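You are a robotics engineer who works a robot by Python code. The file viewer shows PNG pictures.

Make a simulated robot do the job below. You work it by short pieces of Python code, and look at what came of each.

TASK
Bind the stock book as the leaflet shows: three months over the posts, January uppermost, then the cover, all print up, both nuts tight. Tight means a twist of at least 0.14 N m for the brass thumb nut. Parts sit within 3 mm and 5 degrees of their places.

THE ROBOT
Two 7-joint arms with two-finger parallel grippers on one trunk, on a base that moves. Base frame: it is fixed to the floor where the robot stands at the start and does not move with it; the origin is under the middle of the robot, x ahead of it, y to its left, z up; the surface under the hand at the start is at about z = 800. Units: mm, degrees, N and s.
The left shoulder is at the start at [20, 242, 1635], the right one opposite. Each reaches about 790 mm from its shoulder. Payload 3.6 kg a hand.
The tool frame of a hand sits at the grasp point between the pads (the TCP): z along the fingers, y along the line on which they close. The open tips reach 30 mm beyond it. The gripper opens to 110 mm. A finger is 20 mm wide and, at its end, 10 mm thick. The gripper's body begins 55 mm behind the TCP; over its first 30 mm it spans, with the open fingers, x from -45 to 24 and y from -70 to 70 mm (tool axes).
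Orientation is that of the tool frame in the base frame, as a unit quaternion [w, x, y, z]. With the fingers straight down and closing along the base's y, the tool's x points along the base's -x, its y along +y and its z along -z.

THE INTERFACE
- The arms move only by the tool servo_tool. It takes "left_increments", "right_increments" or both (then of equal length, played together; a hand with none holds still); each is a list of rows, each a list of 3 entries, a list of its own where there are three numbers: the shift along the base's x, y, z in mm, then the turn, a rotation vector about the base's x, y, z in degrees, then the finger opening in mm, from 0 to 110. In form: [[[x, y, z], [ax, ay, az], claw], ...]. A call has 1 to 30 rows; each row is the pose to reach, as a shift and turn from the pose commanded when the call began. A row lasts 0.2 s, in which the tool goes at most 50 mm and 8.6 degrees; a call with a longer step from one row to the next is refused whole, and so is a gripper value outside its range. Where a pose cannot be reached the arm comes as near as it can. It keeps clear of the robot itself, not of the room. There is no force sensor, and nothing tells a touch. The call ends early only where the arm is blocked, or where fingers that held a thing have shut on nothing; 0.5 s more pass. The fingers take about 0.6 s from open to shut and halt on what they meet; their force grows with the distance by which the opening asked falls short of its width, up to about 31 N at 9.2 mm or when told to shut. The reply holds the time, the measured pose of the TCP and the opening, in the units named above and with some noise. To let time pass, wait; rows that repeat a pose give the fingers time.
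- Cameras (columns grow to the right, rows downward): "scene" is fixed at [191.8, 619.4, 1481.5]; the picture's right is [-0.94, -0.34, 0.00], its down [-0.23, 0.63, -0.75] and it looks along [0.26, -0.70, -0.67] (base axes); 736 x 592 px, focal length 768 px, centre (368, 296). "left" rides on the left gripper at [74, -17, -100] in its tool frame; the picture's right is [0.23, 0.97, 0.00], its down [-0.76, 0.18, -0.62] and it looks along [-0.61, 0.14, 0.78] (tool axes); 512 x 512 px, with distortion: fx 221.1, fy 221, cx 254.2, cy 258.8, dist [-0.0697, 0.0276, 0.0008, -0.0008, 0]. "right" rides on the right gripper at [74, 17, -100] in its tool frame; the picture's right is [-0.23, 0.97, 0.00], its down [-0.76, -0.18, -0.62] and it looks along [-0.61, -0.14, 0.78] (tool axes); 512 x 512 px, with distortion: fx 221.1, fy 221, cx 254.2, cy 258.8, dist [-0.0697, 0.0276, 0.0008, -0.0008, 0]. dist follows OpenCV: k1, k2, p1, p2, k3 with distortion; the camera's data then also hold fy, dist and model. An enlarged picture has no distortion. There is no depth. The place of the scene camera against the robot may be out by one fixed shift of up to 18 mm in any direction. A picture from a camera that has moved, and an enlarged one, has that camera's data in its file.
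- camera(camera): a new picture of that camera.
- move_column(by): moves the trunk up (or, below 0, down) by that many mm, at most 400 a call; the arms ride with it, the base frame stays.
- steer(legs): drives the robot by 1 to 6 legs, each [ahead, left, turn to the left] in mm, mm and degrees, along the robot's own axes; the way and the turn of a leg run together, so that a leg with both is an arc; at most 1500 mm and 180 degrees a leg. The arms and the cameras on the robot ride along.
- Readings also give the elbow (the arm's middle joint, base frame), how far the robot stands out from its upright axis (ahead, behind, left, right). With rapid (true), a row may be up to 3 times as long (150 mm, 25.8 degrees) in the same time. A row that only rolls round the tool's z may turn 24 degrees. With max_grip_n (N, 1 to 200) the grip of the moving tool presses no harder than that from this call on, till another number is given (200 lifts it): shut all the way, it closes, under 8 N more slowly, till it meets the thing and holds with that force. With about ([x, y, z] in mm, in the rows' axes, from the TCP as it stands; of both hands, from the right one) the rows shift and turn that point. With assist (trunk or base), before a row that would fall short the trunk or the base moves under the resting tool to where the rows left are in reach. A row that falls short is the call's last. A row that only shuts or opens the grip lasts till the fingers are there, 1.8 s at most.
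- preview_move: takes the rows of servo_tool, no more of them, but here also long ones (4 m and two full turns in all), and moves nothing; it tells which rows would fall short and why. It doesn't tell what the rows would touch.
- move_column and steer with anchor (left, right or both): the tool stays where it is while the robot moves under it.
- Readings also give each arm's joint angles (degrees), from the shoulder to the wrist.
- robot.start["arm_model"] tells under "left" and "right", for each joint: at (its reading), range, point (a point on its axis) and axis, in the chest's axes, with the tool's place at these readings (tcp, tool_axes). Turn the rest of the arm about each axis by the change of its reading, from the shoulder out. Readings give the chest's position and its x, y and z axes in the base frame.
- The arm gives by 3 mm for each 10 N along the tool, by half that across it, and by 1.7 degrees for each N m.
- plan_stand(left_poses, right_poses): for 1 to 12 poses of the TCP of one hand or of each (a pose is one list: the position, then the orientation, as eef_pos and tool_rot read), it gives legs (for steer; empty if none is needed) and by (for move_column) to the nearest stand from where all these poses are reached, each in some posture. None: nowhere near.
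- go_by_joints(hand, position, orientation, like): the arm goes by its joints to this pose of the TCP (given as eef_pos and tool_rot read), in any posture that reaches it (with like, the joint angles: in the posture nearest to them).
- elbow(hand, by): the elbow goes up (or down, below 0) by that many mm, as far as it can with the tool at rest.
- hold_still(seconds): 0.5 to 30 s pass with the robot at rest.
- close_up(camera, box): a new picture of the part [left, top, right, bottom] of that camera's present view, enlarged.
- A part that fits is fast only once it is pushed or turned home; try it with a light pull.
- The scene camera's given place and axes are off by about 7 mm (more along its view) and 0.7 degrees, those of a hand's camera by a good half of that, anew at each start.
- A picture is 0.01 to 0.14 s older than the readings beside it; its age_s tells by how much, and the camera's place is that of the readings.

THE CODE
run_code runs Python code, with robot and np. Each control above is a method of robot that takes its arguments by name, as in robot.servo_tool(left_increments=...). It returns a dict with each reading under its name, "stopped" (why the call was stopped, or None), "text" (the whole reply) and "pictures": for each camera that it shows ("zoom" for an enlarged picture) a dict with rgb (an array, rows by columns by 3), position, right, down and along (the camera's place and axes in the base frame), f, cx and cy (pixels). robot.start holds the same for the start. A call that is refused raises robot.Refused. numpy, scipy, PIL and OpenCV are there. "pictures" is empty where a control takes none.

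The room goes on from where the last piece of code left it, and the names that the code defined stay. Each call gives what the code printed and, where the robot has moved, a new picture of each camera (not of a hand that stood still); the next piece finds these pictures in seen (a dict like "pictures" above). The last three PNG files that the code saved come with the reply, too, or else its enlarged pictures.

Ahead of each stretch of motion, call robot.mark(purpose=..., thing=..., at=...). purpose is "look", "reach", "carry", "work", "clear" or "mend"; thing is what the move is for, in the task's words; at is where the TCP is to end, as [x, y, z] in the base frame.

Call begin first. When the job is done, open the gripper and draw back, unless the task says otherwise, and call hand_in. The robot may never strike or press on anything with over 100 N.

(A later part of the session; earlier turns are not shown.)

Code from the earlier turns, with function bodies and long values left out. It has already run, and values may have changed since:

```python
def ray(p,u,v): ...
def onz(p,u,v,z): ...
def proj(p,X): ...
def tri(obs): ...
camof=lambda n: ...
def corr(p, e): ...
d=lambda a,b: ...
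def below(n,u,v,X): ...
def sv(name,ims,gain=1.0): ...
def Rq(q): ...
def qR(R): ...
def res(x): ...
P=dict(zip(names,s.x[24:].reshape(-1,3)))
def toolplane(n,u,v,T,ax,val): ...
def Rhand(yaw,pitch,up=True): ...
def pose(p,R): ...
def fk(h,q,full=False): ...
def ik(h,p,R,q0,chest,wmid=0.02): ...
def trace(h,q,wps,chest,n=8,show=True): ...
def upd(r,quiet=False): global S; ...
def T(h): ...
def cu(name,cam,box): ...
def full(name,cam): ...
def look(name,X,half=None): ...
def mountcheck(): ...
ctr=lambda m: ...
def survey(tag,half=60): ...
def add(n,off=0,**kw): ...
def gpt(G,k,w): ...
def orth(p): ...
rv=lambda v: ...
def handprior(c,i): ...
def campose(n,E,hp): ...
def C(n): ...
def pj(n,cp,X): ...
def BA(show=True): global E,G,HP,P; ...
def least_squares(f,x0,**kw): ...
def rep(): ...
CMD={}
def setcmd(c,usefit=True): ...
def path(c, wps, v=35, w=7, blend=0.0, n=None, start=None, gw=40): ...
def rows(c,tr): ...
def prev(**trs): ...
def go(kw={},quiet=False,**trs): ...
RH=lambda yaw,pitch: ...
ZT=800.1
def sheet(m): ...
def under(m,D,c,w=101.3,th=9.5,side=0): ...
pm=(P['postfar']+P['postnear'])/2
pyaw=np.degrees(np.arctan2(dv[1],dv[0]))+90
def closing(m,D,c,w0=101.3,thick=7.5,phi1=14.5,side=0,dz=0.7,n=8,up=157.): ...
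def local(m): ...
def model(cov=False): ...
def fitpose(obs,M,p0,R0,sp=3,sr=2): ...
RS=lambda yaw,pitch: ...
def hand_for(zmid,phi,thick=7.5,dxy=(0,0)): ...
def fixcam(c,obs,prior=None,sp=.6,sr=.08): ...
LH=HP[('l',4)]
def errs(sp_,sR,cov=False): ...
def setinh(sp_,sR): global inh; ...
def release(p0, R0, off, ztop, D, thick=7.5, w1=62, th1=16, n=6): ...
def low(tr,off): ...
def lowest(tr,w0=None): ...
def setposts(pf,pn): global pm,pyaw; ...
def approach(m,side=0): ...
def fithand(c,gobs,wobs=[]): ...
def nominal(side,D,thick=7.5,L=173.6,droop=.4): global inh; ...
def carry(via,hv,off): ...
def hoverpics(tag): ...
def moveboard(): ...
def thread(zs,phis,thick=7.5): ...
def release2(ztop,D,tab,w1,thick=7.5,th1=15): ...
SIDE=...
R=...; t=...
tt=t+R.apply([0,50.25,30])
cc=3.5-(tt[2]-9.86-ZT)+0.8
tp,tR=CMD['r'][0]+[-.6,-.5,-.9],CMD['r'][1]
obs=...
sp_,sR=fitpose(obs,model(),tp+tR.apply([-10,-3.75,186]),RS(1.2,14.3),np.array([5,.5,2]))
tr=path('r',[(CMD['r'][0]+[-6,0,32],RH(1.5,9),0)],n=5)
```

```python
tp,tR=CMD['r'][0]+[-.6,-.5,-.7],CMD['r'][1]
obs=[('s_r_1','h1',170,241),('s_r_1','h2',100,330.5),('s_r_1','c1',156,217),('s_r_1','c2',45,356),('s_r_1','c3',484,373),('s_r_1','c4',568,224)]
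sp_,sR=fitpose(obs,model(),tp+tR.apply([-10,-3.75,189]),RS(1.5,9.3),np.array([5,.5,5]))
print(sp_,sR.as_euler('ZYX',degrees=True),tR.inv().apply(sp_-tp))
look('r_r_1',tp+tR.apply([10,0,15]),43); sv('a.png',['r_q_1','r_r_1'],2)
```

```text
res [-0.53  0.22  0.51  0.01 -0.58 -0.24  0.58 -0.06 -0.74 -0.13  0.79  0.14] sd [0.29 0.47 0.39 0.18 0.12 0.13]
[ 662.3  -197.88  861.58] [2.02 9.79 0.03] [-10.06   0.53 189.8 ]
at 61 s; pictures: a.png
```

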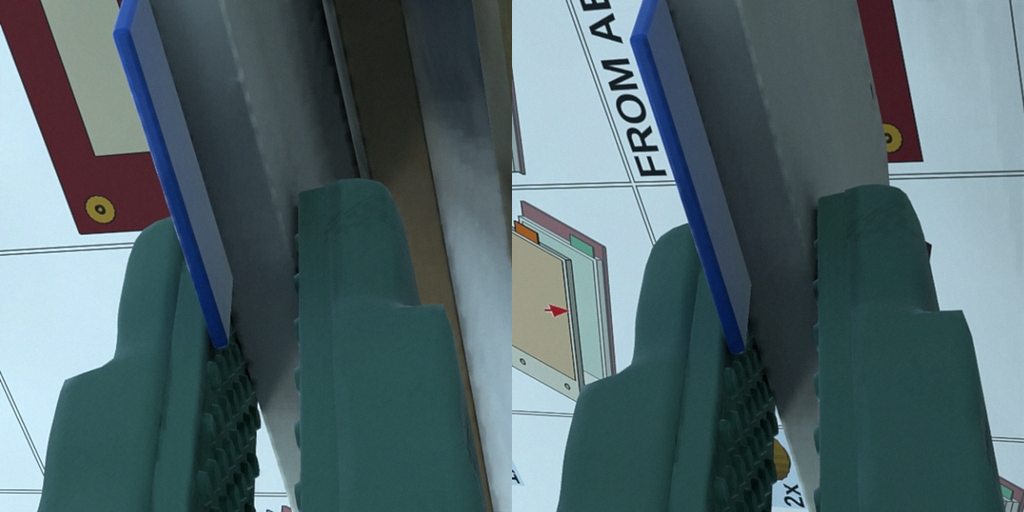

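```python
inh=(tR.inv().apply(sp_-tp),tR.inv()*sR); off=np.array([-.7,-1.3,-1.0]); hv=hand_for(849.5,6); p=hv[0]-off
tr=path('r',[(np.array([455,-135,900.]),RH(22,6),0),(p+[22,-10,27],RH(68,4),0),(p+[0,0,14],hv[1],0),(p,hv[1],0)],v=22,w=6.5,blend=.8); print(len(tr)); t=prev(r=tr)
if 'every row' in t:
    robot.mark(purpose='carry',thing='January',at=hv[0].tolist()); go(r=tr); hoverpics('s')
```

```text
17
every row is in reach
t 64.8 stopped None
  left [429.3, 375.3, 924.1] [0.214, 0.674, 0.674, -0.211] 109.9 [28.9, 52.0, -14.1, 110.2, 126.4, -112.7, -21.0] [170.6, 583.3, 995.3]
  right [392.3, -69.9, 872.9] [-0.673, 0.74, 0.008, -0.005] 8.2 [87.0, 55.9, -131.1, 97.2, -141.3, -63.4, 137.1] [263.4, -386.1, 1114.0]
   r meas-cmd [-1.27 -0.55  0.22] [-0.18 -0.23 -0.02] w 8.2
["right joints allow a turn about the tool's z of: [40.0, -320.0]"] None
at 65 s; pictures: scene, right, a.png, b.png
```

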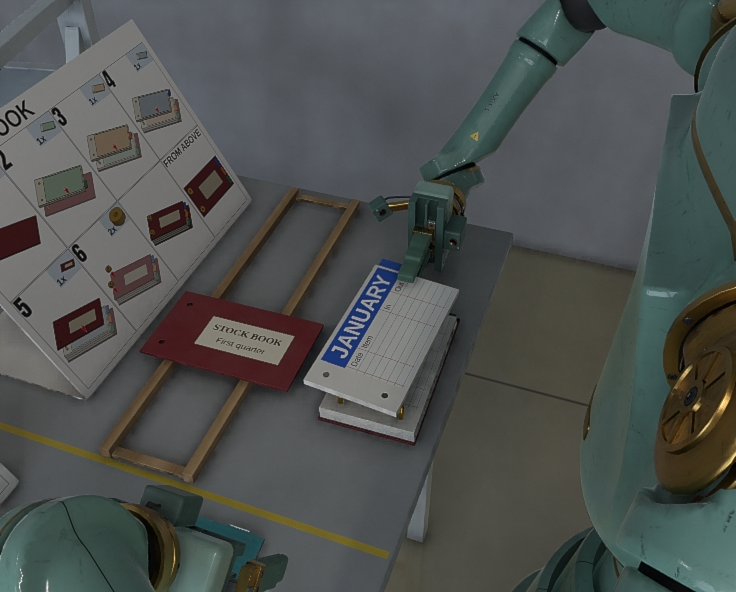

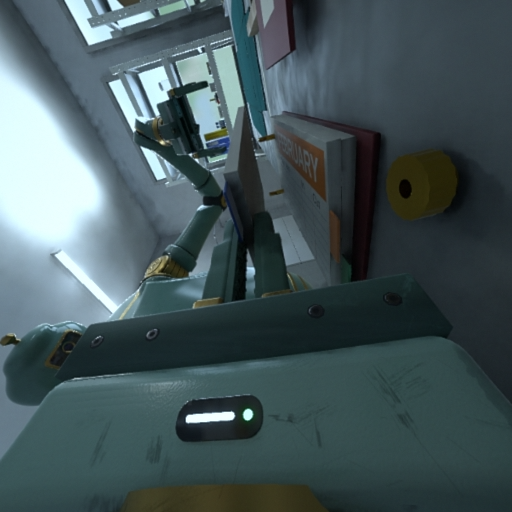

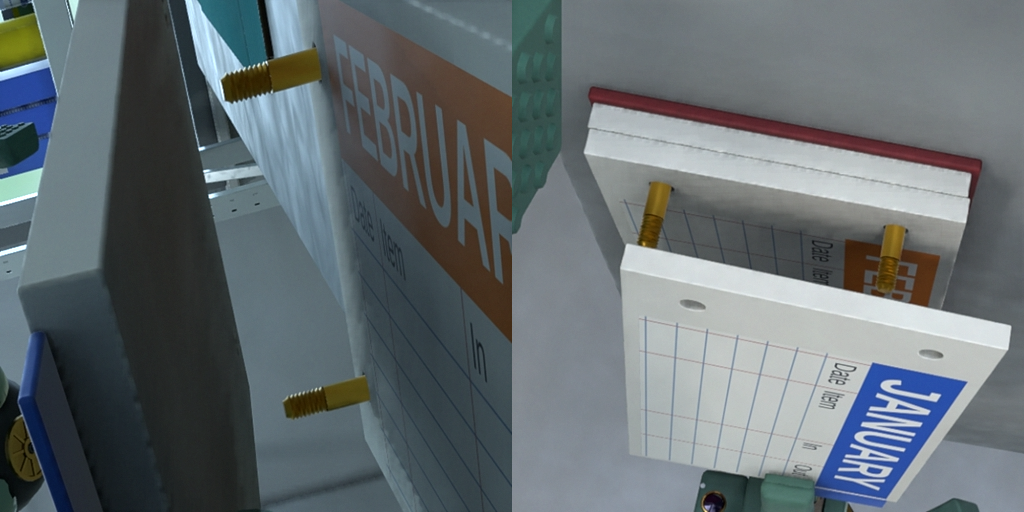

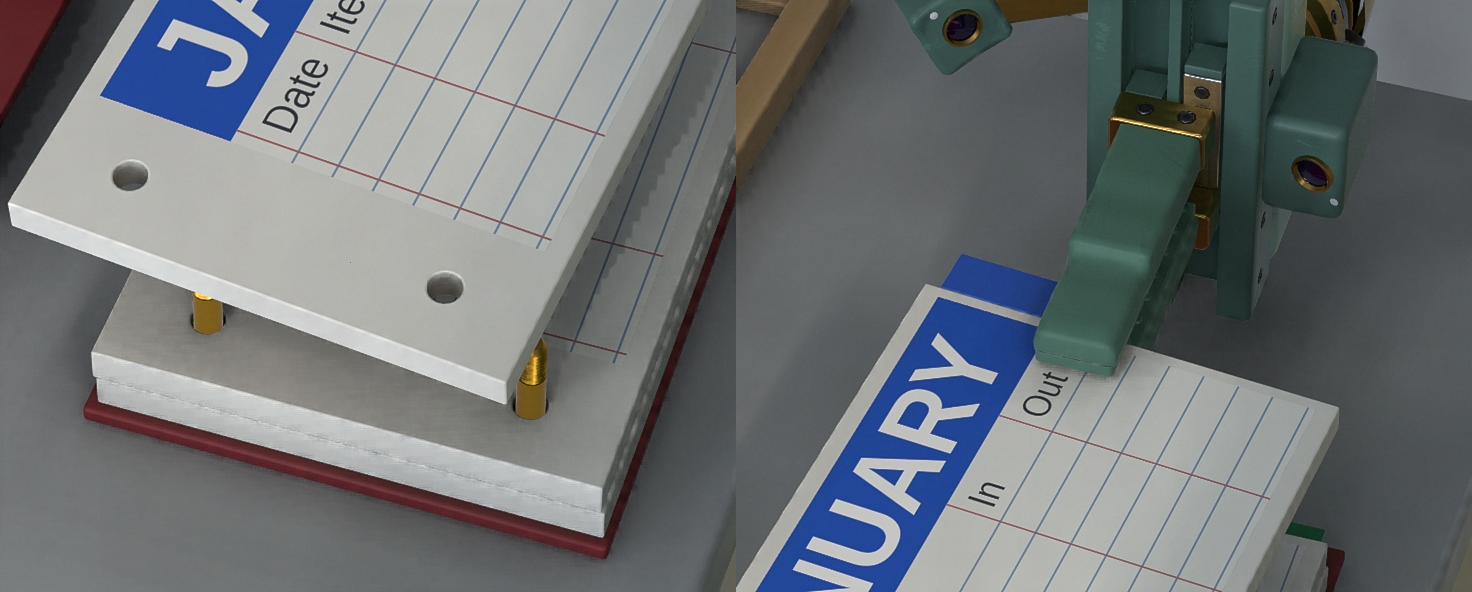

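```python
fixcam('l',[('l_s_1','b_nearL',588-512,96),('l_s_1','b_farL',982-512,170)],LH,.3,.05)
print('scene check',proj(C('s_s_1'),[P['b_farL'],P['b_nearL']]))
obs=[('s_s_1','h1',130,175),('s_s_1','h2',445.5,287),('s_s_1','c1',8,203),('s_s_1','c2',505,383),('s_s_2','c4',926-736,284),('s_s_2','c3',1339-736,407),
('l_s_1','h2',692.5-512,304.5),('l_s_1','h1',931.5-512,354),('l_s_1','c2',620-512,268),('l_s_1','c1',1009-512,350),('l_s_1','c4',897-512,502),('l_s_1','c3',629-512,455),('l_s_1','b2',626-512,244),('l_s_1','b1',1011-512,326)]
sp_,sR=fitpose(obs,model(),pm+[15,0,12],RS(pyaw-5,6),10,5); errs(sp_,sR)
setinh(sp_,sR); hv=hand_for(848,6); print(hv[0]-CMD['r'][0])
tr=path('r',[(*hv,0)],n=8)
if 'every row' in prev(r=tr):
    robot.mark(purpose='carry',thing='January',at=hv[0].tolist()); go(r=tr); hoverpics('u')
```

```text
cam l [-0.12 -0.11 -0.23  0.02 -0.   -0.01] res [ 1.28 -0.1  -1.55 -0.35]
scene check [[ 83.12 407.59]
 [604.77 548.7 ]]
  res [-0.17  0.61 -0.91  0.26 -0.27 -0.34  0.02 -0.97 -0.63 -0.39 -0.36 -0.09 -0.24  0.28 -0.9  -0.1   0.18  0.17 -1.37 -0.59 -1.42 -0.   -0.31 -0.83  0.66 -0.32
 -0.3  -0.17] sd [0.06 0.14 0.11 0.05 0.09 0.05]
ypr [85.36  6.03 -0.44] hole bottoms - post tops [16.63 -2.6   8.83] [17.03  4.85  8.3 ]
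[ 3.43 -0.75 -4.1 ]
every row is in reach
t 66.6 stopped None
  left [429.5, 375.3, 924.0] [0.214, 0.674, 0.674, -0.211] 109.9 [28.9, 52.0, -14.1, 110.2, 126.4, -112.7, -21.0] [170.6, 583.3, 995.3]
  right [396.8, -71.6, 868.1] [-0.671, 0.739, 0.043, -0.042] 8.2 [87.7, 52.0, -132.0, 91.5, -142.4, -70.9, 143.3] [278.7, -374.3, 1110.9]
   r meas-cmd [-0.64 -1.43  0.24] [-0.31 -0.2  -0.19] w 8.2
["right joints allow a turn about the tool's z of: [30.0, -330.0]"] None
at 67 s; pictures: scene, right, a.png, b.png
```

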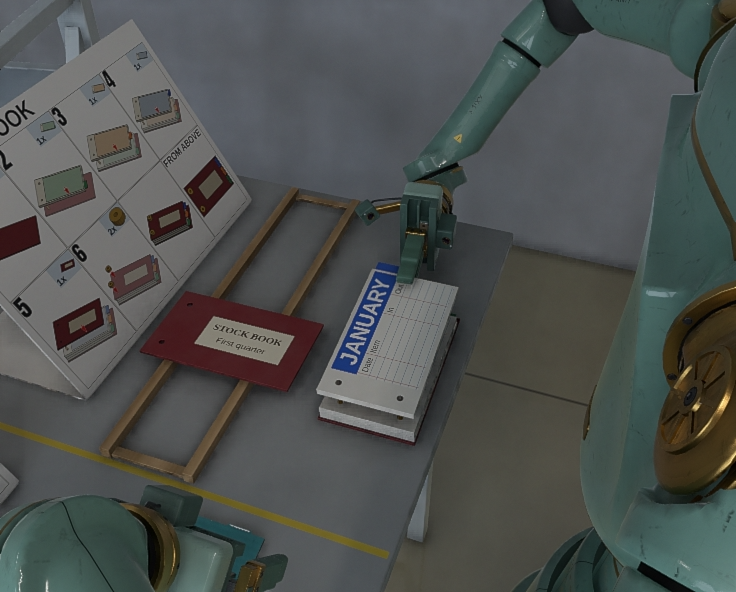

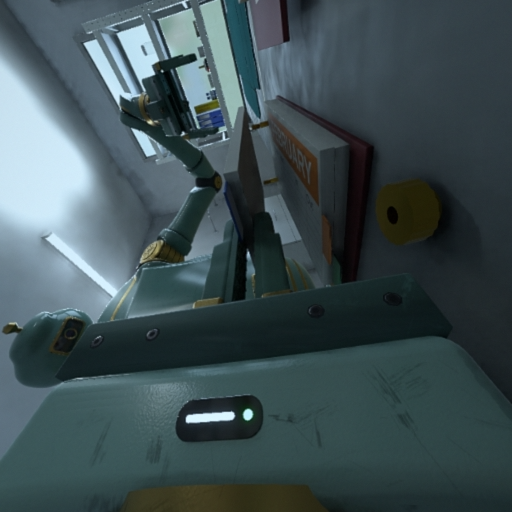

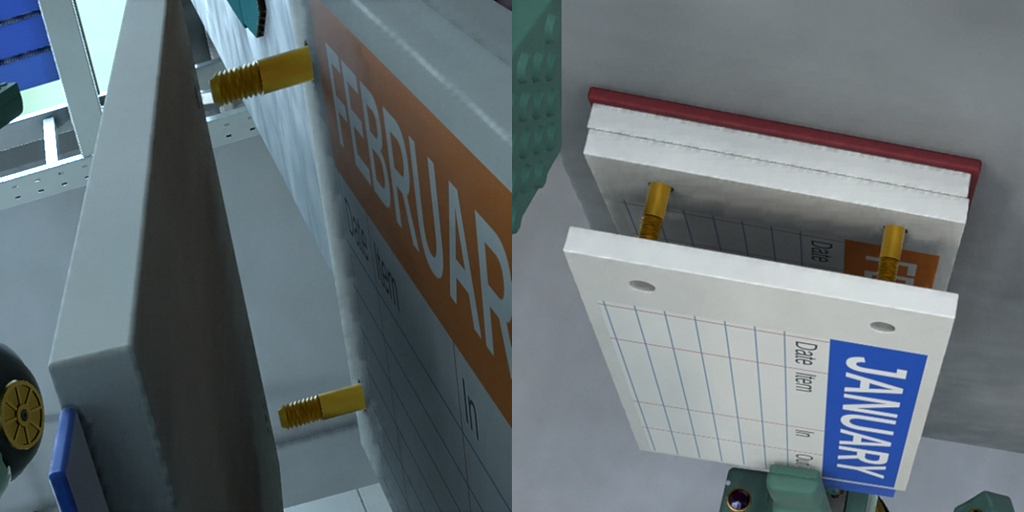

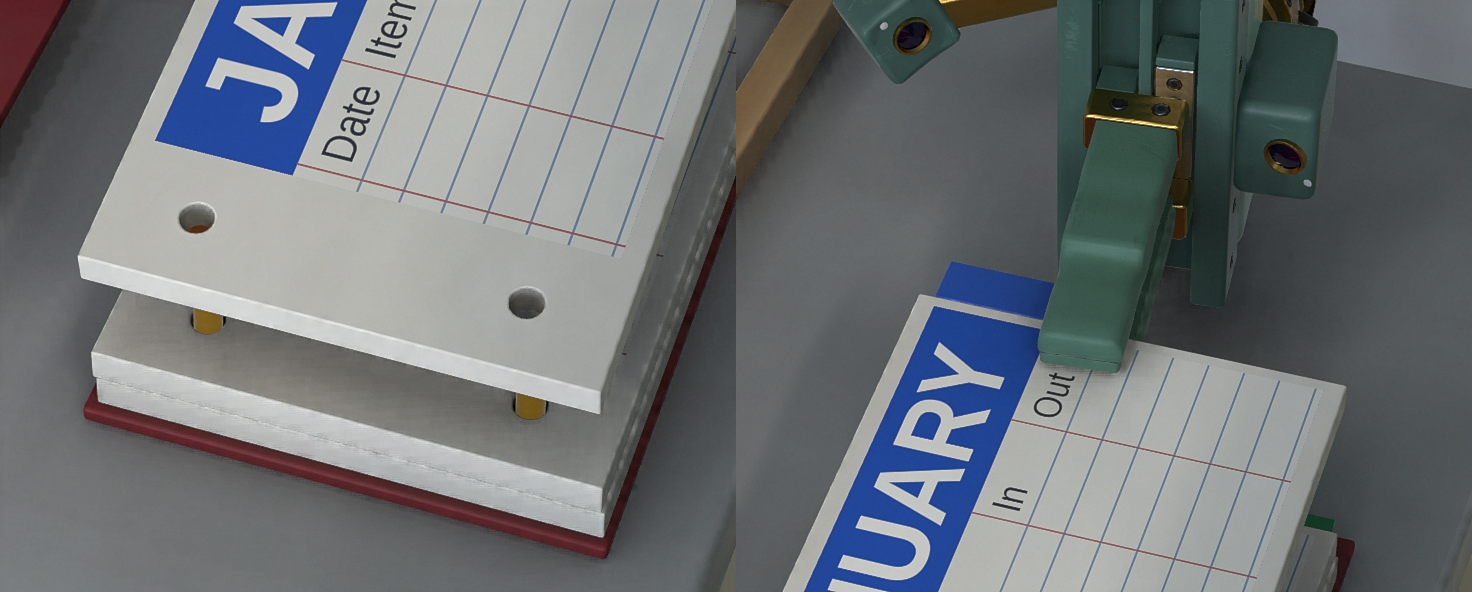

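```python
fixcam('l',[('l_u_1','b_nearL',588-512,96),('l_u_1','b_farL',982-512,170)],LH,.3,.05)
obs=[('s_u_1','h1',196.5,217.5),('s_u_1','h2',527,302.5),('s_u_1','c1',78,256),('s_u_1','c2',600,393),('s_u_2','c4',918-736,294),('s_u_2','c3',1346-736,385),
('l_u_1','h2',642-512,286),('l_u_1','h1',882.5-512,326.5),('l_u_1','c2',563-512,250),('l_u_1','c1',956-512,318),('l_u_1','c4',905-512,491),('l_u_1','c3',639-512,449),('l_u_1','b2',570-512,226),('l_u_1','b1',958-512,294)]
sp_,sR=fitpose(obs,model(),pm+[0,0,12],RS(pyaw,6),10,5); errs(sp_,sR)
setinh(sp_,sR)
w=thread([846,845,843.5,841,837,833,831],[6.2,6.3,6.4,6.5,7,7.8,8.3]); low(w,off)
if np.linalg.norm((sp_-pm)[:2])<3 and 'every row' in prev(r=w):
    robot.mark(purpose='carry',thing='January',at=w[-1][0].tolist()); go(r=w)
    look('s_v_1',pm+[0,0,-8],55); sv('b.png',['s_v_1'],1.4)
```

```text
cam l [-0.12 -0.11 -0.23  0.02 -0.   -0.01] res [ 1.28 -0.1  -1.55 -0.35]
  res [ 0.37  1.02 -0.05  0.68 -0.05  0.05  0.31 -0.73  1.18 -0.2  -0.67  0.67  0.51 -0.18  0.41  0.41  0.44  0.26 -1.21 -0.05  0.05  0.13  0.63  0.88  0.38  0.36
  0.38  0.38] sd [0.06 0.14 0.11 0.06 0.09 0.05]
ypr [91.4   6.25  0.03] hole bottoms - post tops [ 1.38 -0.67  3.77] [ 1.57 -0.51  3.81]
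[395.95 -70.42 866.61] 7 body 815.7 tip 849.4 step 847.0
[395.95 -70.38 865.94] 7 body 815.1 tip 848.7 step 846.4
[395.95 -70.35 864.77] 7 body 814.1 tip 847.5 step 845.2
[395.95 -70.31 862.59] 7 body 812.0 tip 845.2 step 843.0
[395.94 -70.11 860.23] 7 body 810.2 tip 842.6 step 840.7
[395.93 -69.77 858.85] 7 body 809.6 tip 840.9 step 839.3
[395.92 -69.54 858.48] 7 body 809.8 tip 840.2 step 839.0
every row is in reach
t 68.2 stopped None
  left [429.4, 375.3, 924.0] [0.214, 0.674, 0.674, -0.211] 109.9 [28.9, 52.0, -14.1, 110.2, 126.4, -112.7, -21.0] [170.6, 583.3, 995.3]
  right [395.0, -70.2, 857.3] [-0.662, 0.747, 0.047, -0.044] 8.0 [87.2, 51.1, -132.5, 90.6, -143.1, -70.1, 142.7] [282.5, -371.8, 1105.8]
   r meas-cmd [-1.13 -1.28 -1.26] [ 0.31 -0.33  0.16] w 8.0
["right joints allow a turn about the tool's z of: [30.0, -330.0]"] None
at 68 s; pictures: scene, right, b.png
```

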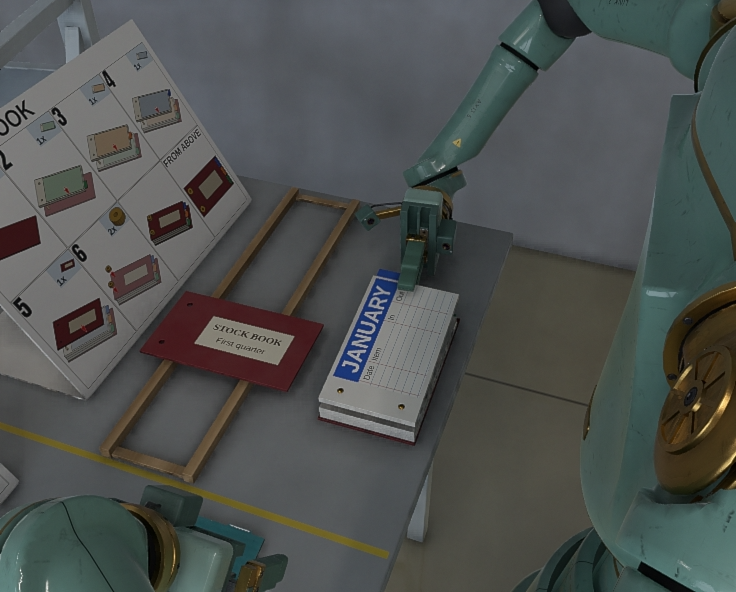

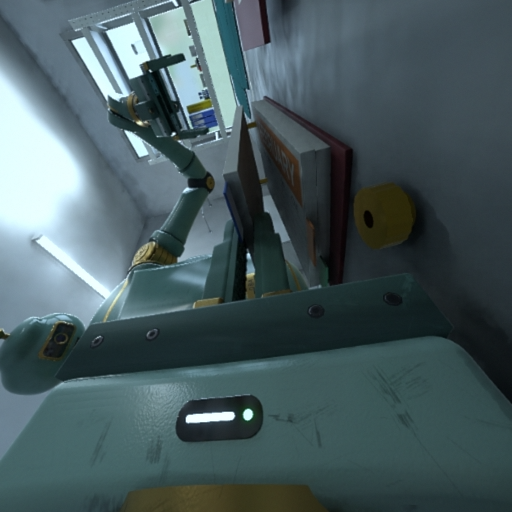

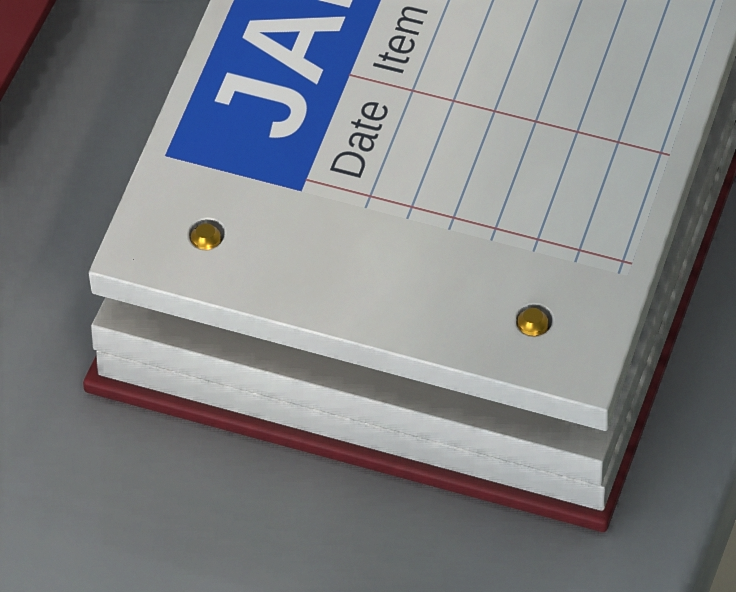

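```python
rel=release2(818.2,14.5,14,42,thick=8); low(rel,off); t=prev(r=rel)
if 'every row' in t:
    robot.mark(purpose='clear',thing='January',at=rel[-1][0].tolist()); go(r=rel)
    look('s_w_1',pm+[0,0,-20],55); look('s_w_2',[383,-65,815],55); sv('b.png',['s_w_1','s_w_2'],1.4)
```

```text
[395.92 -69.54 858.48] 12 body 809.8 tip 838.0 step 836.7
[395.92 -69.42 858.53] 17 body 810.5 tip 835.2 step 834.3
[395.86 -68.88 858.67] 24 body 812.7 tip 831.1 step 831.1
[395.74 -68.01 858.75] 31 body 815.2 tip 826.6 step 827.7
[395.58 -66.97 858.75] 38 body 817.5 tip 822.5 step 824.7
[395.46 -66.23 858.71] 42 body 818.8 tip 820.0 step 822.8
[395.89 -69.62 858.71] 42 body 818.8 tip 820.0 step 822.8
[396.91 -77.54 858.71] 42 body 818.8 tip 820.0 step 822.8
[398.07 -86.58 858.71] 42 body 818.8 tip 820.0 step 822.8
[399.21 -95.49 858.71] 42 body 818.8 tip 820.0 step 822.8
[ 399.97 -101.44  859.71] 42 body 819.8 tip 821.0 step 823.8
[ 400.48 -105.41  861.71] 42 body 821.8 tip 823.0 step 825.8
every row is in reach
t 71.0 stopped None
  left [429.3, 375.2, 924.1] [0.214, 0.674, 0.674, -0.211] 109.9 [28.9, 52.0, -14.1, 110.2, 126.4, -112.7, -21.0] [170.6, 583.3, 995.3]
  right [399.7, -106.2, 862.7] [-0.608, 0.791, 0.051, -0.037] 42.1 [95.5, 54.8, -138.7, 92.5, -149.5, -66.9, 145.9] [269.5, -385.8, 1136.7]
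   r meas-cmd [-0.87 -1.18  0.13] [ 0.11 -0.16 -0.03] w 42.1
["right joints allow a turn about the tool's z of: [30.0, -320.0]"] None
at 71 s; pictures: scene, right, b.png
```

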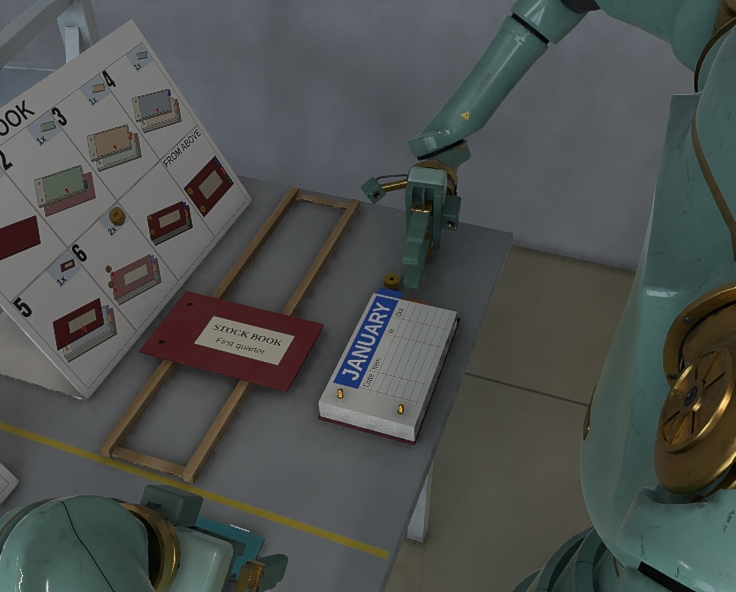

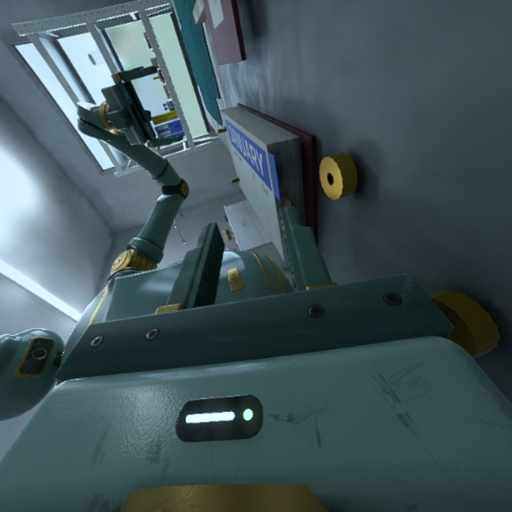

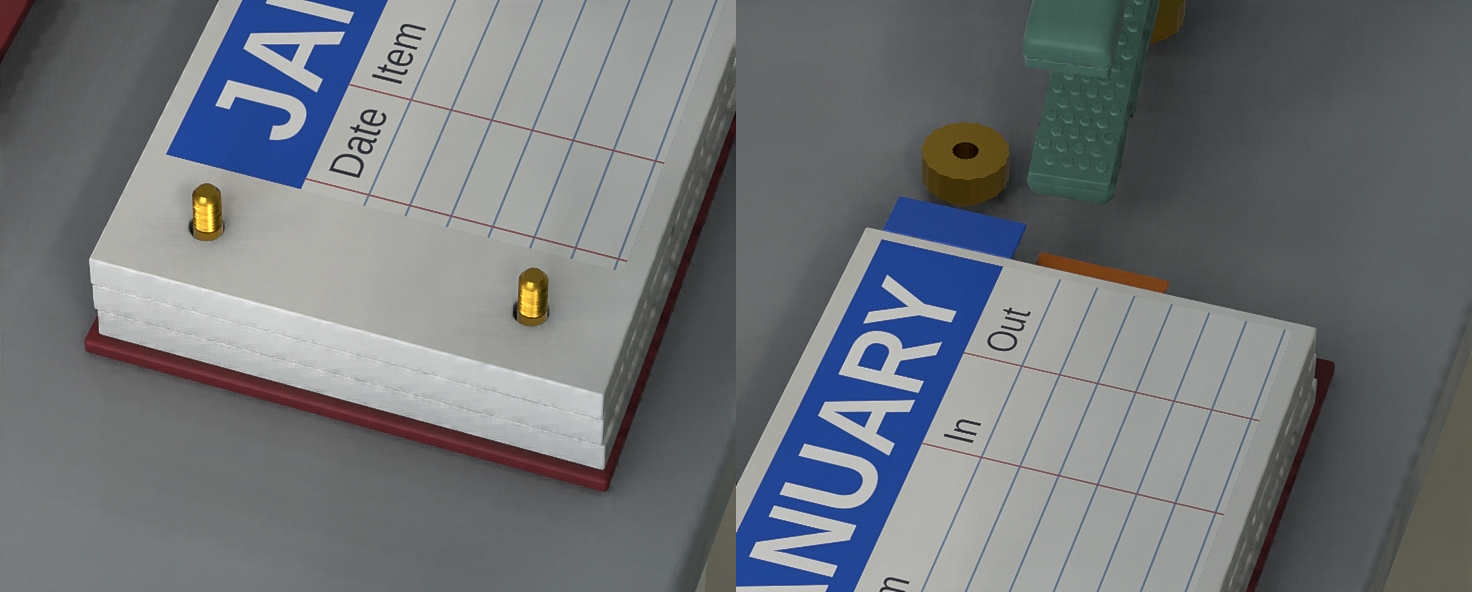

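```python
setposts(onz(C('s_w_1'),206.5,188.5,839.6),onz(C('s_w_1'),534.5,273.5,839.6)); moveboard()
a,b=fitpose([('s_w_1','c1',89,258),('s_w_1','c2',602,394),('s_w_2','c4',866-736,227),('s_w_2','c3',1317-736,327)],model(),np.r_[pm[:2],825.7],RS(pyaw,0),np.array([3,3,.1]),np.array([.05,.05,2]))
print(a-pm,b.as_euler('ZYX',degrees=True))
look('s_w_3',[576,65,815],95); sv('b.png',['s_w_3'],1.5)
print(proj(C('s_w_3'),[P['cov'+k] for k in('h1','h2','c1','c2','c3','c4')]))
```

```text
[379.71 116.26 839.6 ] 91.37927614952063 70.05595821678578
  res [ 0.98 -0.07 -0.45 -0.24  0.9   0.04 -1.45  0.71] sd [0.11 0.15 0.1  0.04 0.05 0.05]
[  1.1   -1.6  -13.87] [91.37  0.03  0.01]
[[230.79 194.93]
 [142.84 310.71]
 [218.68 152.25]
 [ 73.98 338.51]
 [535.33 461.87]
 [647.76 255.59]]
at 71 s; pictures: b.png
```

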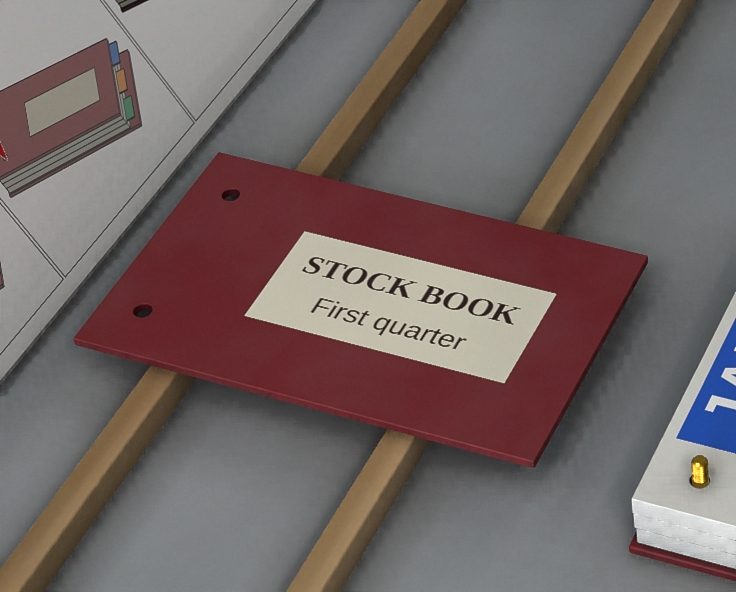

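```python
for uv in[(517,221),(297,171),(321,177),(387,429),(288,588),(148,368),(172,373)]: print(uv,onz(C('s_w_3'),*uv,814.1))
e,u,yaw=sheet('cov'); nn=np.array([-u[1],u[0],0]); Rp=RH(yaw,14); offp=np.array([-.5,-.5,-.8])
def pushpose(s,dz=0): # s: side offset of the finger axis from the cover's centre line
    tipb=e+u*131+nn*s+[0,0,808.2+dz]; return tipb-Rp.apply([0,60.3,30])-offp,Rp,100
s0=-56.7-11
a=pushpose(s0-9)
tr1=path('r',[(np.array([412,-103,895.]),RH(84,9),60),(np.array([505,-60,915.]),RH(28,9),100),pushpose(s0-14,26),a],v=25,w=7.5,blend=.8)
tr2=path('r',[pushpose(s0+104)],v=11,start=tr1[-1])
lowest(tr1); print([ (a[0]+offp+Rp.apply(x)).round(1) for x in([0,67.5,-42],[0,65.3,.5],[0,50,30])])
prev(r=tr1); prev(r=tr1+tr2[3::4]+[tr2[-1]])
```

```text
(517, 221) [540.15   4.71 814.1 ]
(297, 171) [638.94   8.43 814.1 ]
(321, 177) [627.77   8.31 814.1 ]
(387, 429) [537.92 123.33 814.1 ]
(288, 588) [536.33 201.12 814.1 ]
(148, 368) [637.84 126.8  814.1 ]
(172, 373) [627.88 125.94 814.1 ]
[ 402. -105.  866.] [[400, -84, 827], [409, -172, 826], [493, -210, 859], [421, -301, 864]]
[ 407. -104.  878.] [[406, -82, 837], [407, -169, 836], [488, -216, 867], [409, -300, 869]]
[ 414. -102.  890.] [[417, -79, 846], [407, -165, 846], [481, -222, 875], [393, -296, 874]]
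[425. -97. 897.] [[430, -75, 850], [410, -158, 851], [476, -225, 880], [379, -287, 878]]
[437. -92. 900.] [[444, -71, 851], [414, -151, 855], [472, -225, 883], [367, -274, 881]]
[449. -86. 903.] [[459, -67, 851], [419, -142, 857], [466, -223, 885], [357, -259, 883]]
[461. -80. 906.] [[473, -63, 851], [424, -132, 860], [461, -218, 888], [348, -240, 886]]
[473. -75. 908.] [[488, -59, 851], [430, -121, 862], [456, -211, 890], [340, -218, 888]]
[485. -69. 911.] [[501, -56, 851], [437, -109, 865], [451, -202, 893], [335, -195, 891]]
[498. -63. 913.] [[516, -52, 851], [445, -97, 867], [447, -191, 895], [334, -169, 893]]
[515. -55. 913.] [[532, -46, 849], [458, -83, 868], [449, -176, 896], [339, -140, 895]]
[535. -45. 910.] [[552, -39, 846], [474, -66, 866], [455, -158, 895], [350, -110, 896]]
[556. -34. 907.] [[573, -30, 842], [493, -49, 864], [465, -138, 894], [365, -79, 897]]
[577. -24. 903.] [[593, -22, 838], [512, -32, 861], [475, -117, 892], [382, -49, 896]]
[592. -15. 893.] [[607, -14, 827], [526, -18, 852], [483, -101, 884], [396, -25, 889]]
[597. -10. 880.] [[612, -10, 814], [530, -12, 840], [486, -93, 872], [401, -15, 877]]
[598.  -9. 875.] [[613, -8, 809], [531, -10, 835], [486, -91, 867], [402, -13, 872]]
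[array([540.4, -10.3, 818.6]), array([582.2,  -9.4, 810.5]), array([614.5,  -8.8, 818.2])]
every row is in reach
every row is in reach
at 71 s; pictures: scene
```

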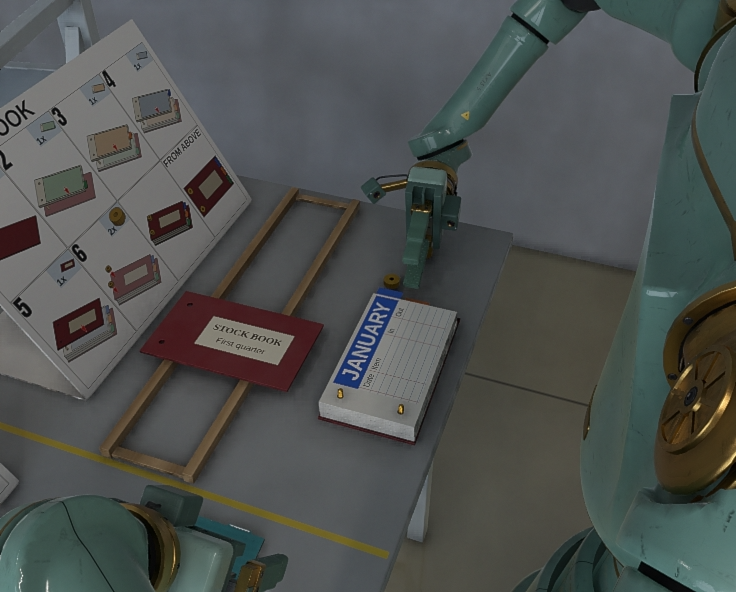

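```python
robot.mark(purpose='reach',thing='cover',at=tr1[-1][0].tolist()); go(r=tr1)
tip=CMD['r'][0]+CMD['r'][1].apply([0,55,-10])
look('l_x_1',tip+[0,0,10],43); look('s_x_1',tip+[-10,0,45],65)
sv('a.png',['l_x_1'],1.6); sv('b.png',['s_x_1'],1.5)
```

```text
t 74.9 stopped None
  left [429.4, 375.4, 924.1] [0.214, 0.674, 0.674, -0.211] 109.9 [28.9, 52.0, -14.1, 110.2, 126.4, -112.7, -21.0] [170.6, 583.3, 995.3]
  right [597.0, -9.2, 874.1] [-0.44, 0.565, -0.55, 0.431] 98.7 [60.6, 29.6, -87.7, 97.9, -2.2, -80.6, 29.7] [297.6, -270.6, 995.0]
   r meas-cmd [-0.76 -0.37 -0.25] [-0.14 -0.02  0.25] w 98.7
["right joints allow a turn about the tool's z of: [220.0, -250.0]"] None
at 75 s; pictures: scene, right, a.png, b.png
```

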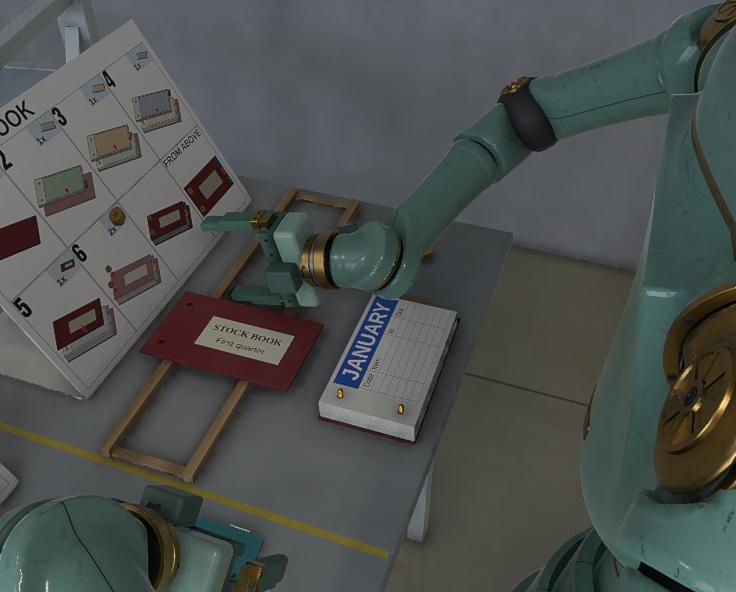

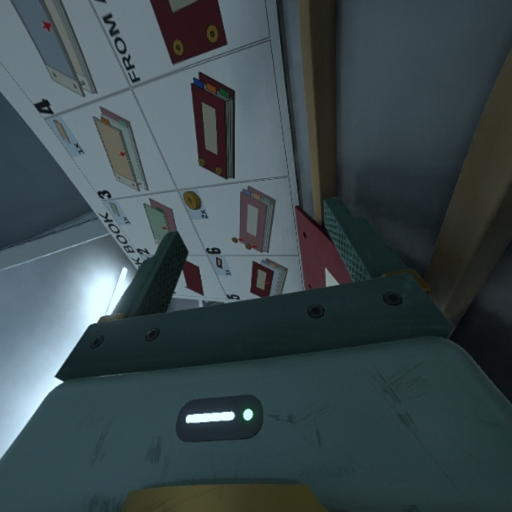

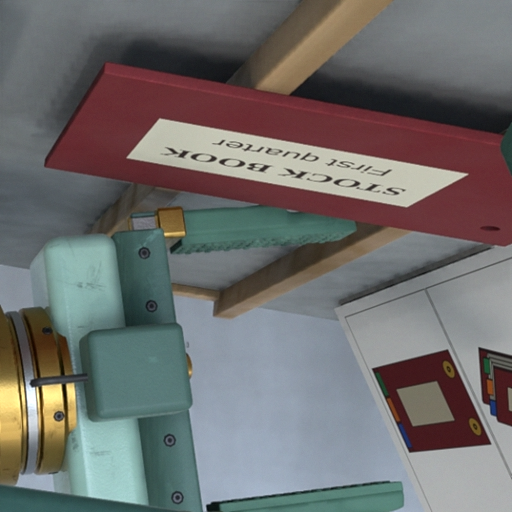

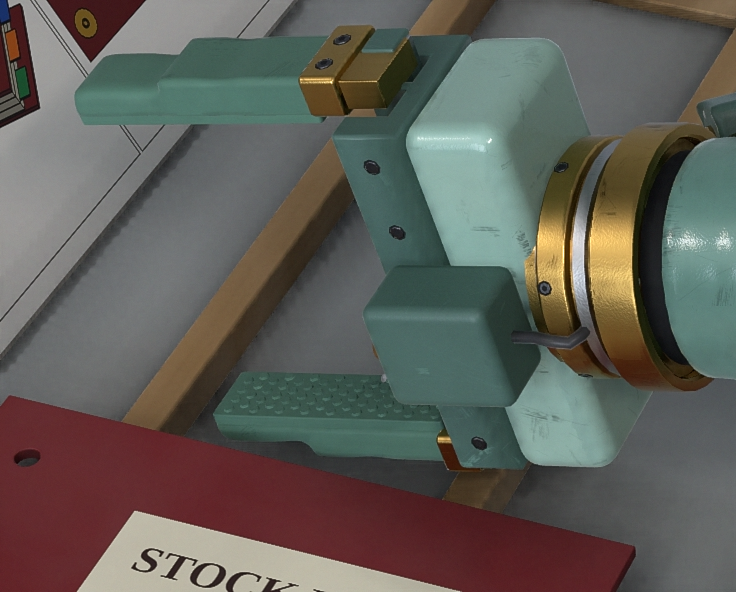

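```python
tr=path('r',[pushpose(s0-2,-1),pushpose(s0+50,-1)],v=11)
robot.mark(purpose='work',thing='cover',at=pushpose(s0+104)[0].tolist()); go(r=tr)
look('s_y_1',[576,150,815],125); sv('b.png',['s_y_1'],1.5)
print(proj(C('s_y_1'),[523.34,258.59,800.3]))
```

```text
t 76.9 stopped None
  left [429.4, 375.4, 924.0] [0.214, 0.674, 0.674, -0.211] 109.9 [28.9, 52.0, -14.1, 110.2, 126.4, -112.7, -21.0] [170.6, 583.3, 995.3]
  right [597.2, 50.2, 873.1] [-0.44, 0.565, -0.55, 0.431] 98.7 [59.8, 19.7, -86.9, 91.9, -1.0, -84.7, 28.9] [312.3, -218.3, 984.5]
   r meas-cmd [ 0.68 -0.68 -0.06] [-0.15 -0.06  0.23] w 98.7
["right joints allow a turn about the tool's z of: [200.0, -250.0]"] None
[355.51 525.4 ]
at 77 s; pictures: scene, right, b.png
```

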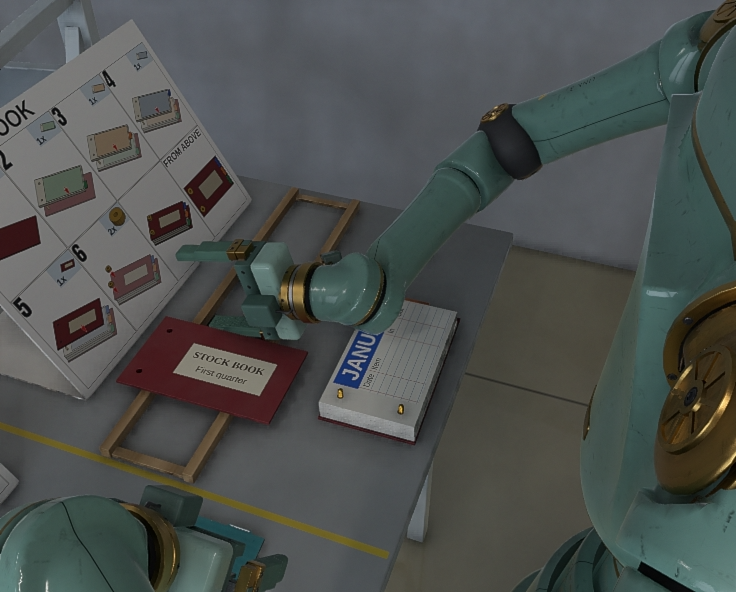

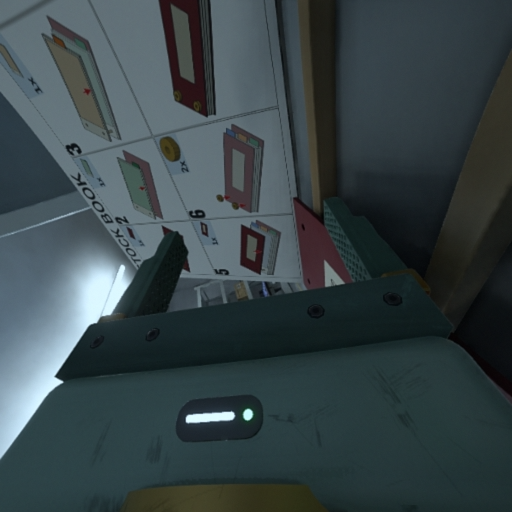

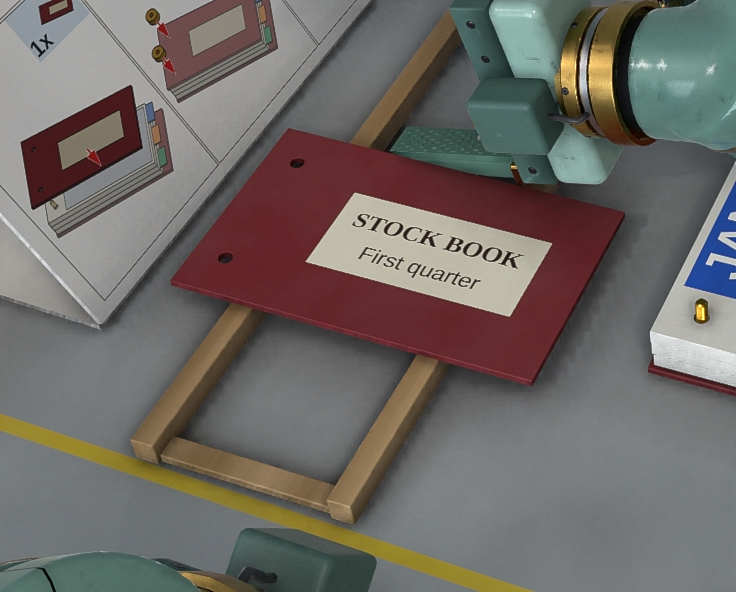

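```python
tr=path('r',[pushpose(s0+108,-1)],v=12)
robot.mark(purpose='work',thing='cover',at=tr[-1][0].tolist()); go(r=tr)
look('s_z_1',[576,172,815],95); sv('b.png',['s_z_1'],1.5)
```

```text
t 78.7 stopped None
  left [429.3, 375.4, 924.0] [0.214, 0.674, 0.674, -0.211] 109.9 [28.9, 52.0, -14.1, 110.2, 126.4, -112.7, -21.0] [170.6, 583.3, 995.3]
  right [594.2, 109.0, 873.8] [-0.44, 0.565, -0.55, 0.431] 98.7 [59.6, 9.8, -86.9, 84.2, -0.4, -87.3, 29.0] [317.2, -166.0, 973.6]
   r meas-cmd [-1.25 -0.03 -0.55] [-0.2  -0.    0.22] w 98.7
["right joints allow a turn about the tool's z of: [190.0, -250.0]"] None
at 79 s; pictures: scene, right, b.png
```

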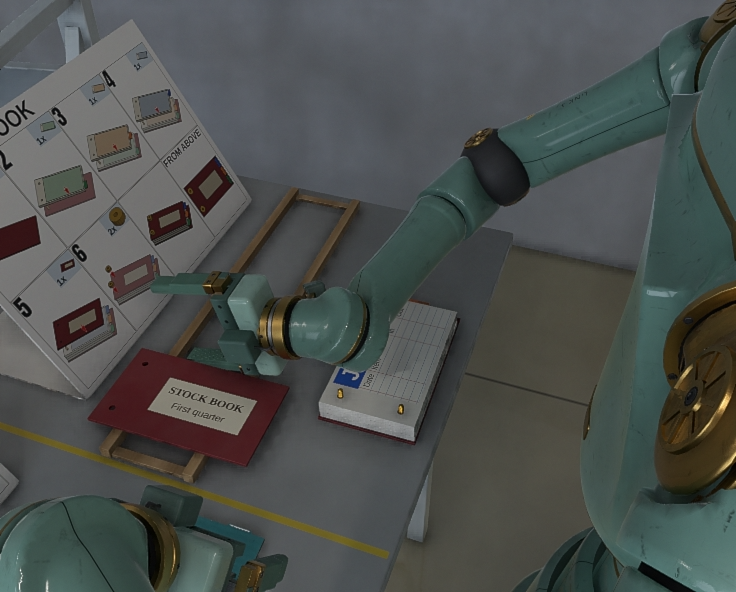

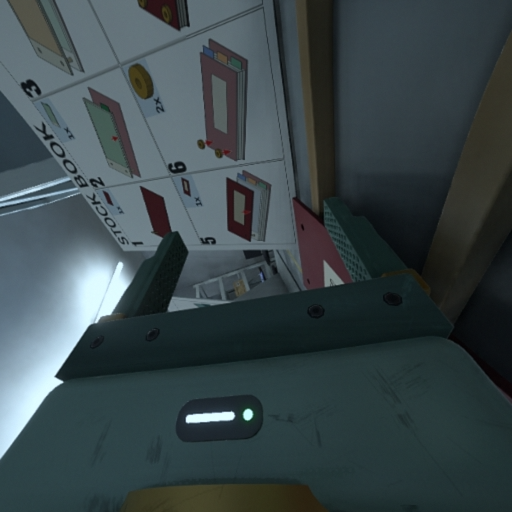

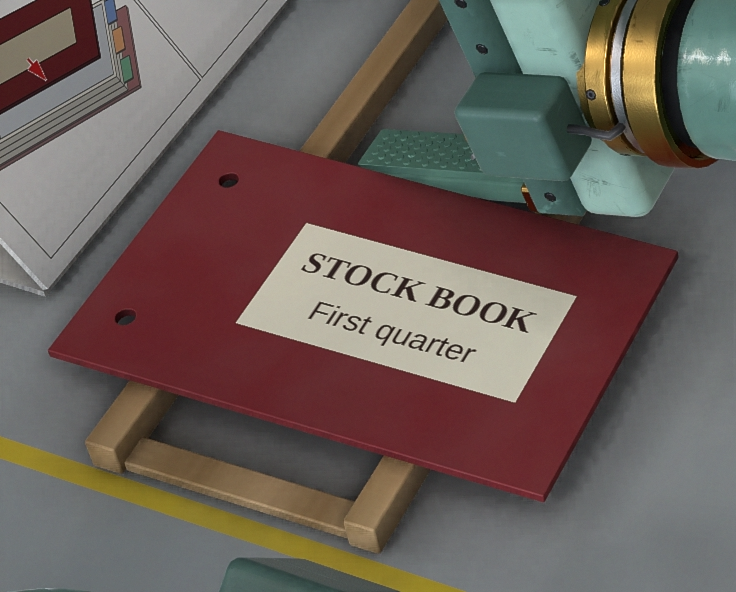

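```python
a,b=fitpose([('s_z_1','h1',228.5,180.5),('s_z_1','h2',125,317),('s_z_1','c1',217,130),('s_z_1','c2',48,352),('s_z_1','c3',545,496),('s_z_1','c4',678,251)],model(True),np.array([652,177,817.6]),RS(1.2,0),np.array([5,5,.1]),np.array([.05,.05,3]))
print(a,b.as_euler('ZYX',degrees=True))
for k in('h1','h2','c1','c2','c3','c4'): P['cov'+k]=a+b.apply(model(True)[k])
a=under('cov',-22,14); p=CMD['r'][0]
tr=path('r',[(p+[-6,-4,14],CMD['r'][1],100),(p+[-40,10,30],RH(1,12),100),(a[0]+[12,0,26],a[1],100),(*a,100),(*under('cov',-14,4.5),100),(*under('cov',-4,2.8),100)],v=22,blend=.45)
lowest(tr)
if 'every row' in prev(r=tr):
    robot.mark(purpose='reach',thing='cover',at=tr[-1][0].tolist()); go(r=tr)
    tip=CMD['r'][0]+CMD['r'][1].apply([0,55,15])
    look('l_A_1',tip+[-20,0,15],60); look('s_A_1',tip+[-35,0,45],75); look('r_A_2',P['covc4'],43)
    sv('a.png',['l_A_1','r_A_2'],1.6); sv('b.png',['s_A_1'],1.5)
```

```text
res [-0.67  0.18  0.13  0.66  0.6   0.57 -0.26 -0.89 -0.23 -0.05  0.46 -0.41] sd [0.15 0.17 0.1  0.05 0.05 0.08]
[651.56 177.19 817.6 ] [ 1.54 -0.01 -0.01]
[593. 107. 878.] [[608, 108, 813], [527, 106, 838], [482, 25, 870], [397, 103, 875]]
[584. 107. 889.] [[599, 108, 823], [518, 106, 848], [473, 25, 880], [388, 103, 885]]
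[568. 113. 898.] [[584, 114, 833], [502, 112, 856], [456, 31, 888], [371, 110, 891]]
[549. 121. 903.] [[566, 122, 838], [484, 120, 861], [438, 39, 891], [353, 118, 894]]
[531. 130. 904.] [[548, 131, 839], [466, 129, 861], [420, 48, 891], [335, 126, 893]]
[512. 139. 904.] [[530, 140, 840], [448, 138, 861], [401, 57, 890], [316, 135, 891]]
[493. 148. 904.] [[512, 149, 840], [429, 147, 860], [382, 66, 890], [297, 144, 890]]
[474. 157. 905.] [[493, 158, 840], [411, 156, 860], [364, 75, 889], [279, 153, 889]]
[456. 166. 904.] [[475, 167, 840], [392, 165, 859], [346, 83, 888], [260, 161, 887]]
[442. 171. 895.] [[462, 171, 831], [379, 169, 850], [332, 88, 879], [246, 166, 878]]
[438. 171. 878.] [[458, 172, 814], [375, 170, 833], [328, 88, 862], [243, 166, 860]]
[447. 172. 870.] [[467, 172, 805], [384, 170, 824], [337, 89, 853], [252, 166, 852]]
[451. 172. 868.] [[471, 172, 804], [388, 170, 823], [341, 89, 851], [256, 167, 850]]
every row is in reach
t 81.6 stopped None
  left [429.3, 375.5, 924.0] [0.214, 0.674, 0.674, -0.211] 109.9 [28.9, 52.0, -14.1, 110.2, 126.4, -112.7, -21.0] [170.6, 583.3, 995.3]
  right [451.2, 170.9, 868.2] [-0.46, 0.549, -0.534, 0.449] 98.7 [43.9, 2.0, -90.1, 94.5, -9.7, -110.3, 33.7] [253.3, -122.7, 917.5]
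   r meas-cmd [-0.62 -0.75  1.01] [-0.08  0.4  -0.03] w 98.7
["right joints allow a turn about the tool's z of: [170.0, -270.0]"] None
at 82 s; pictures: scene, right, a.png, b.png
```

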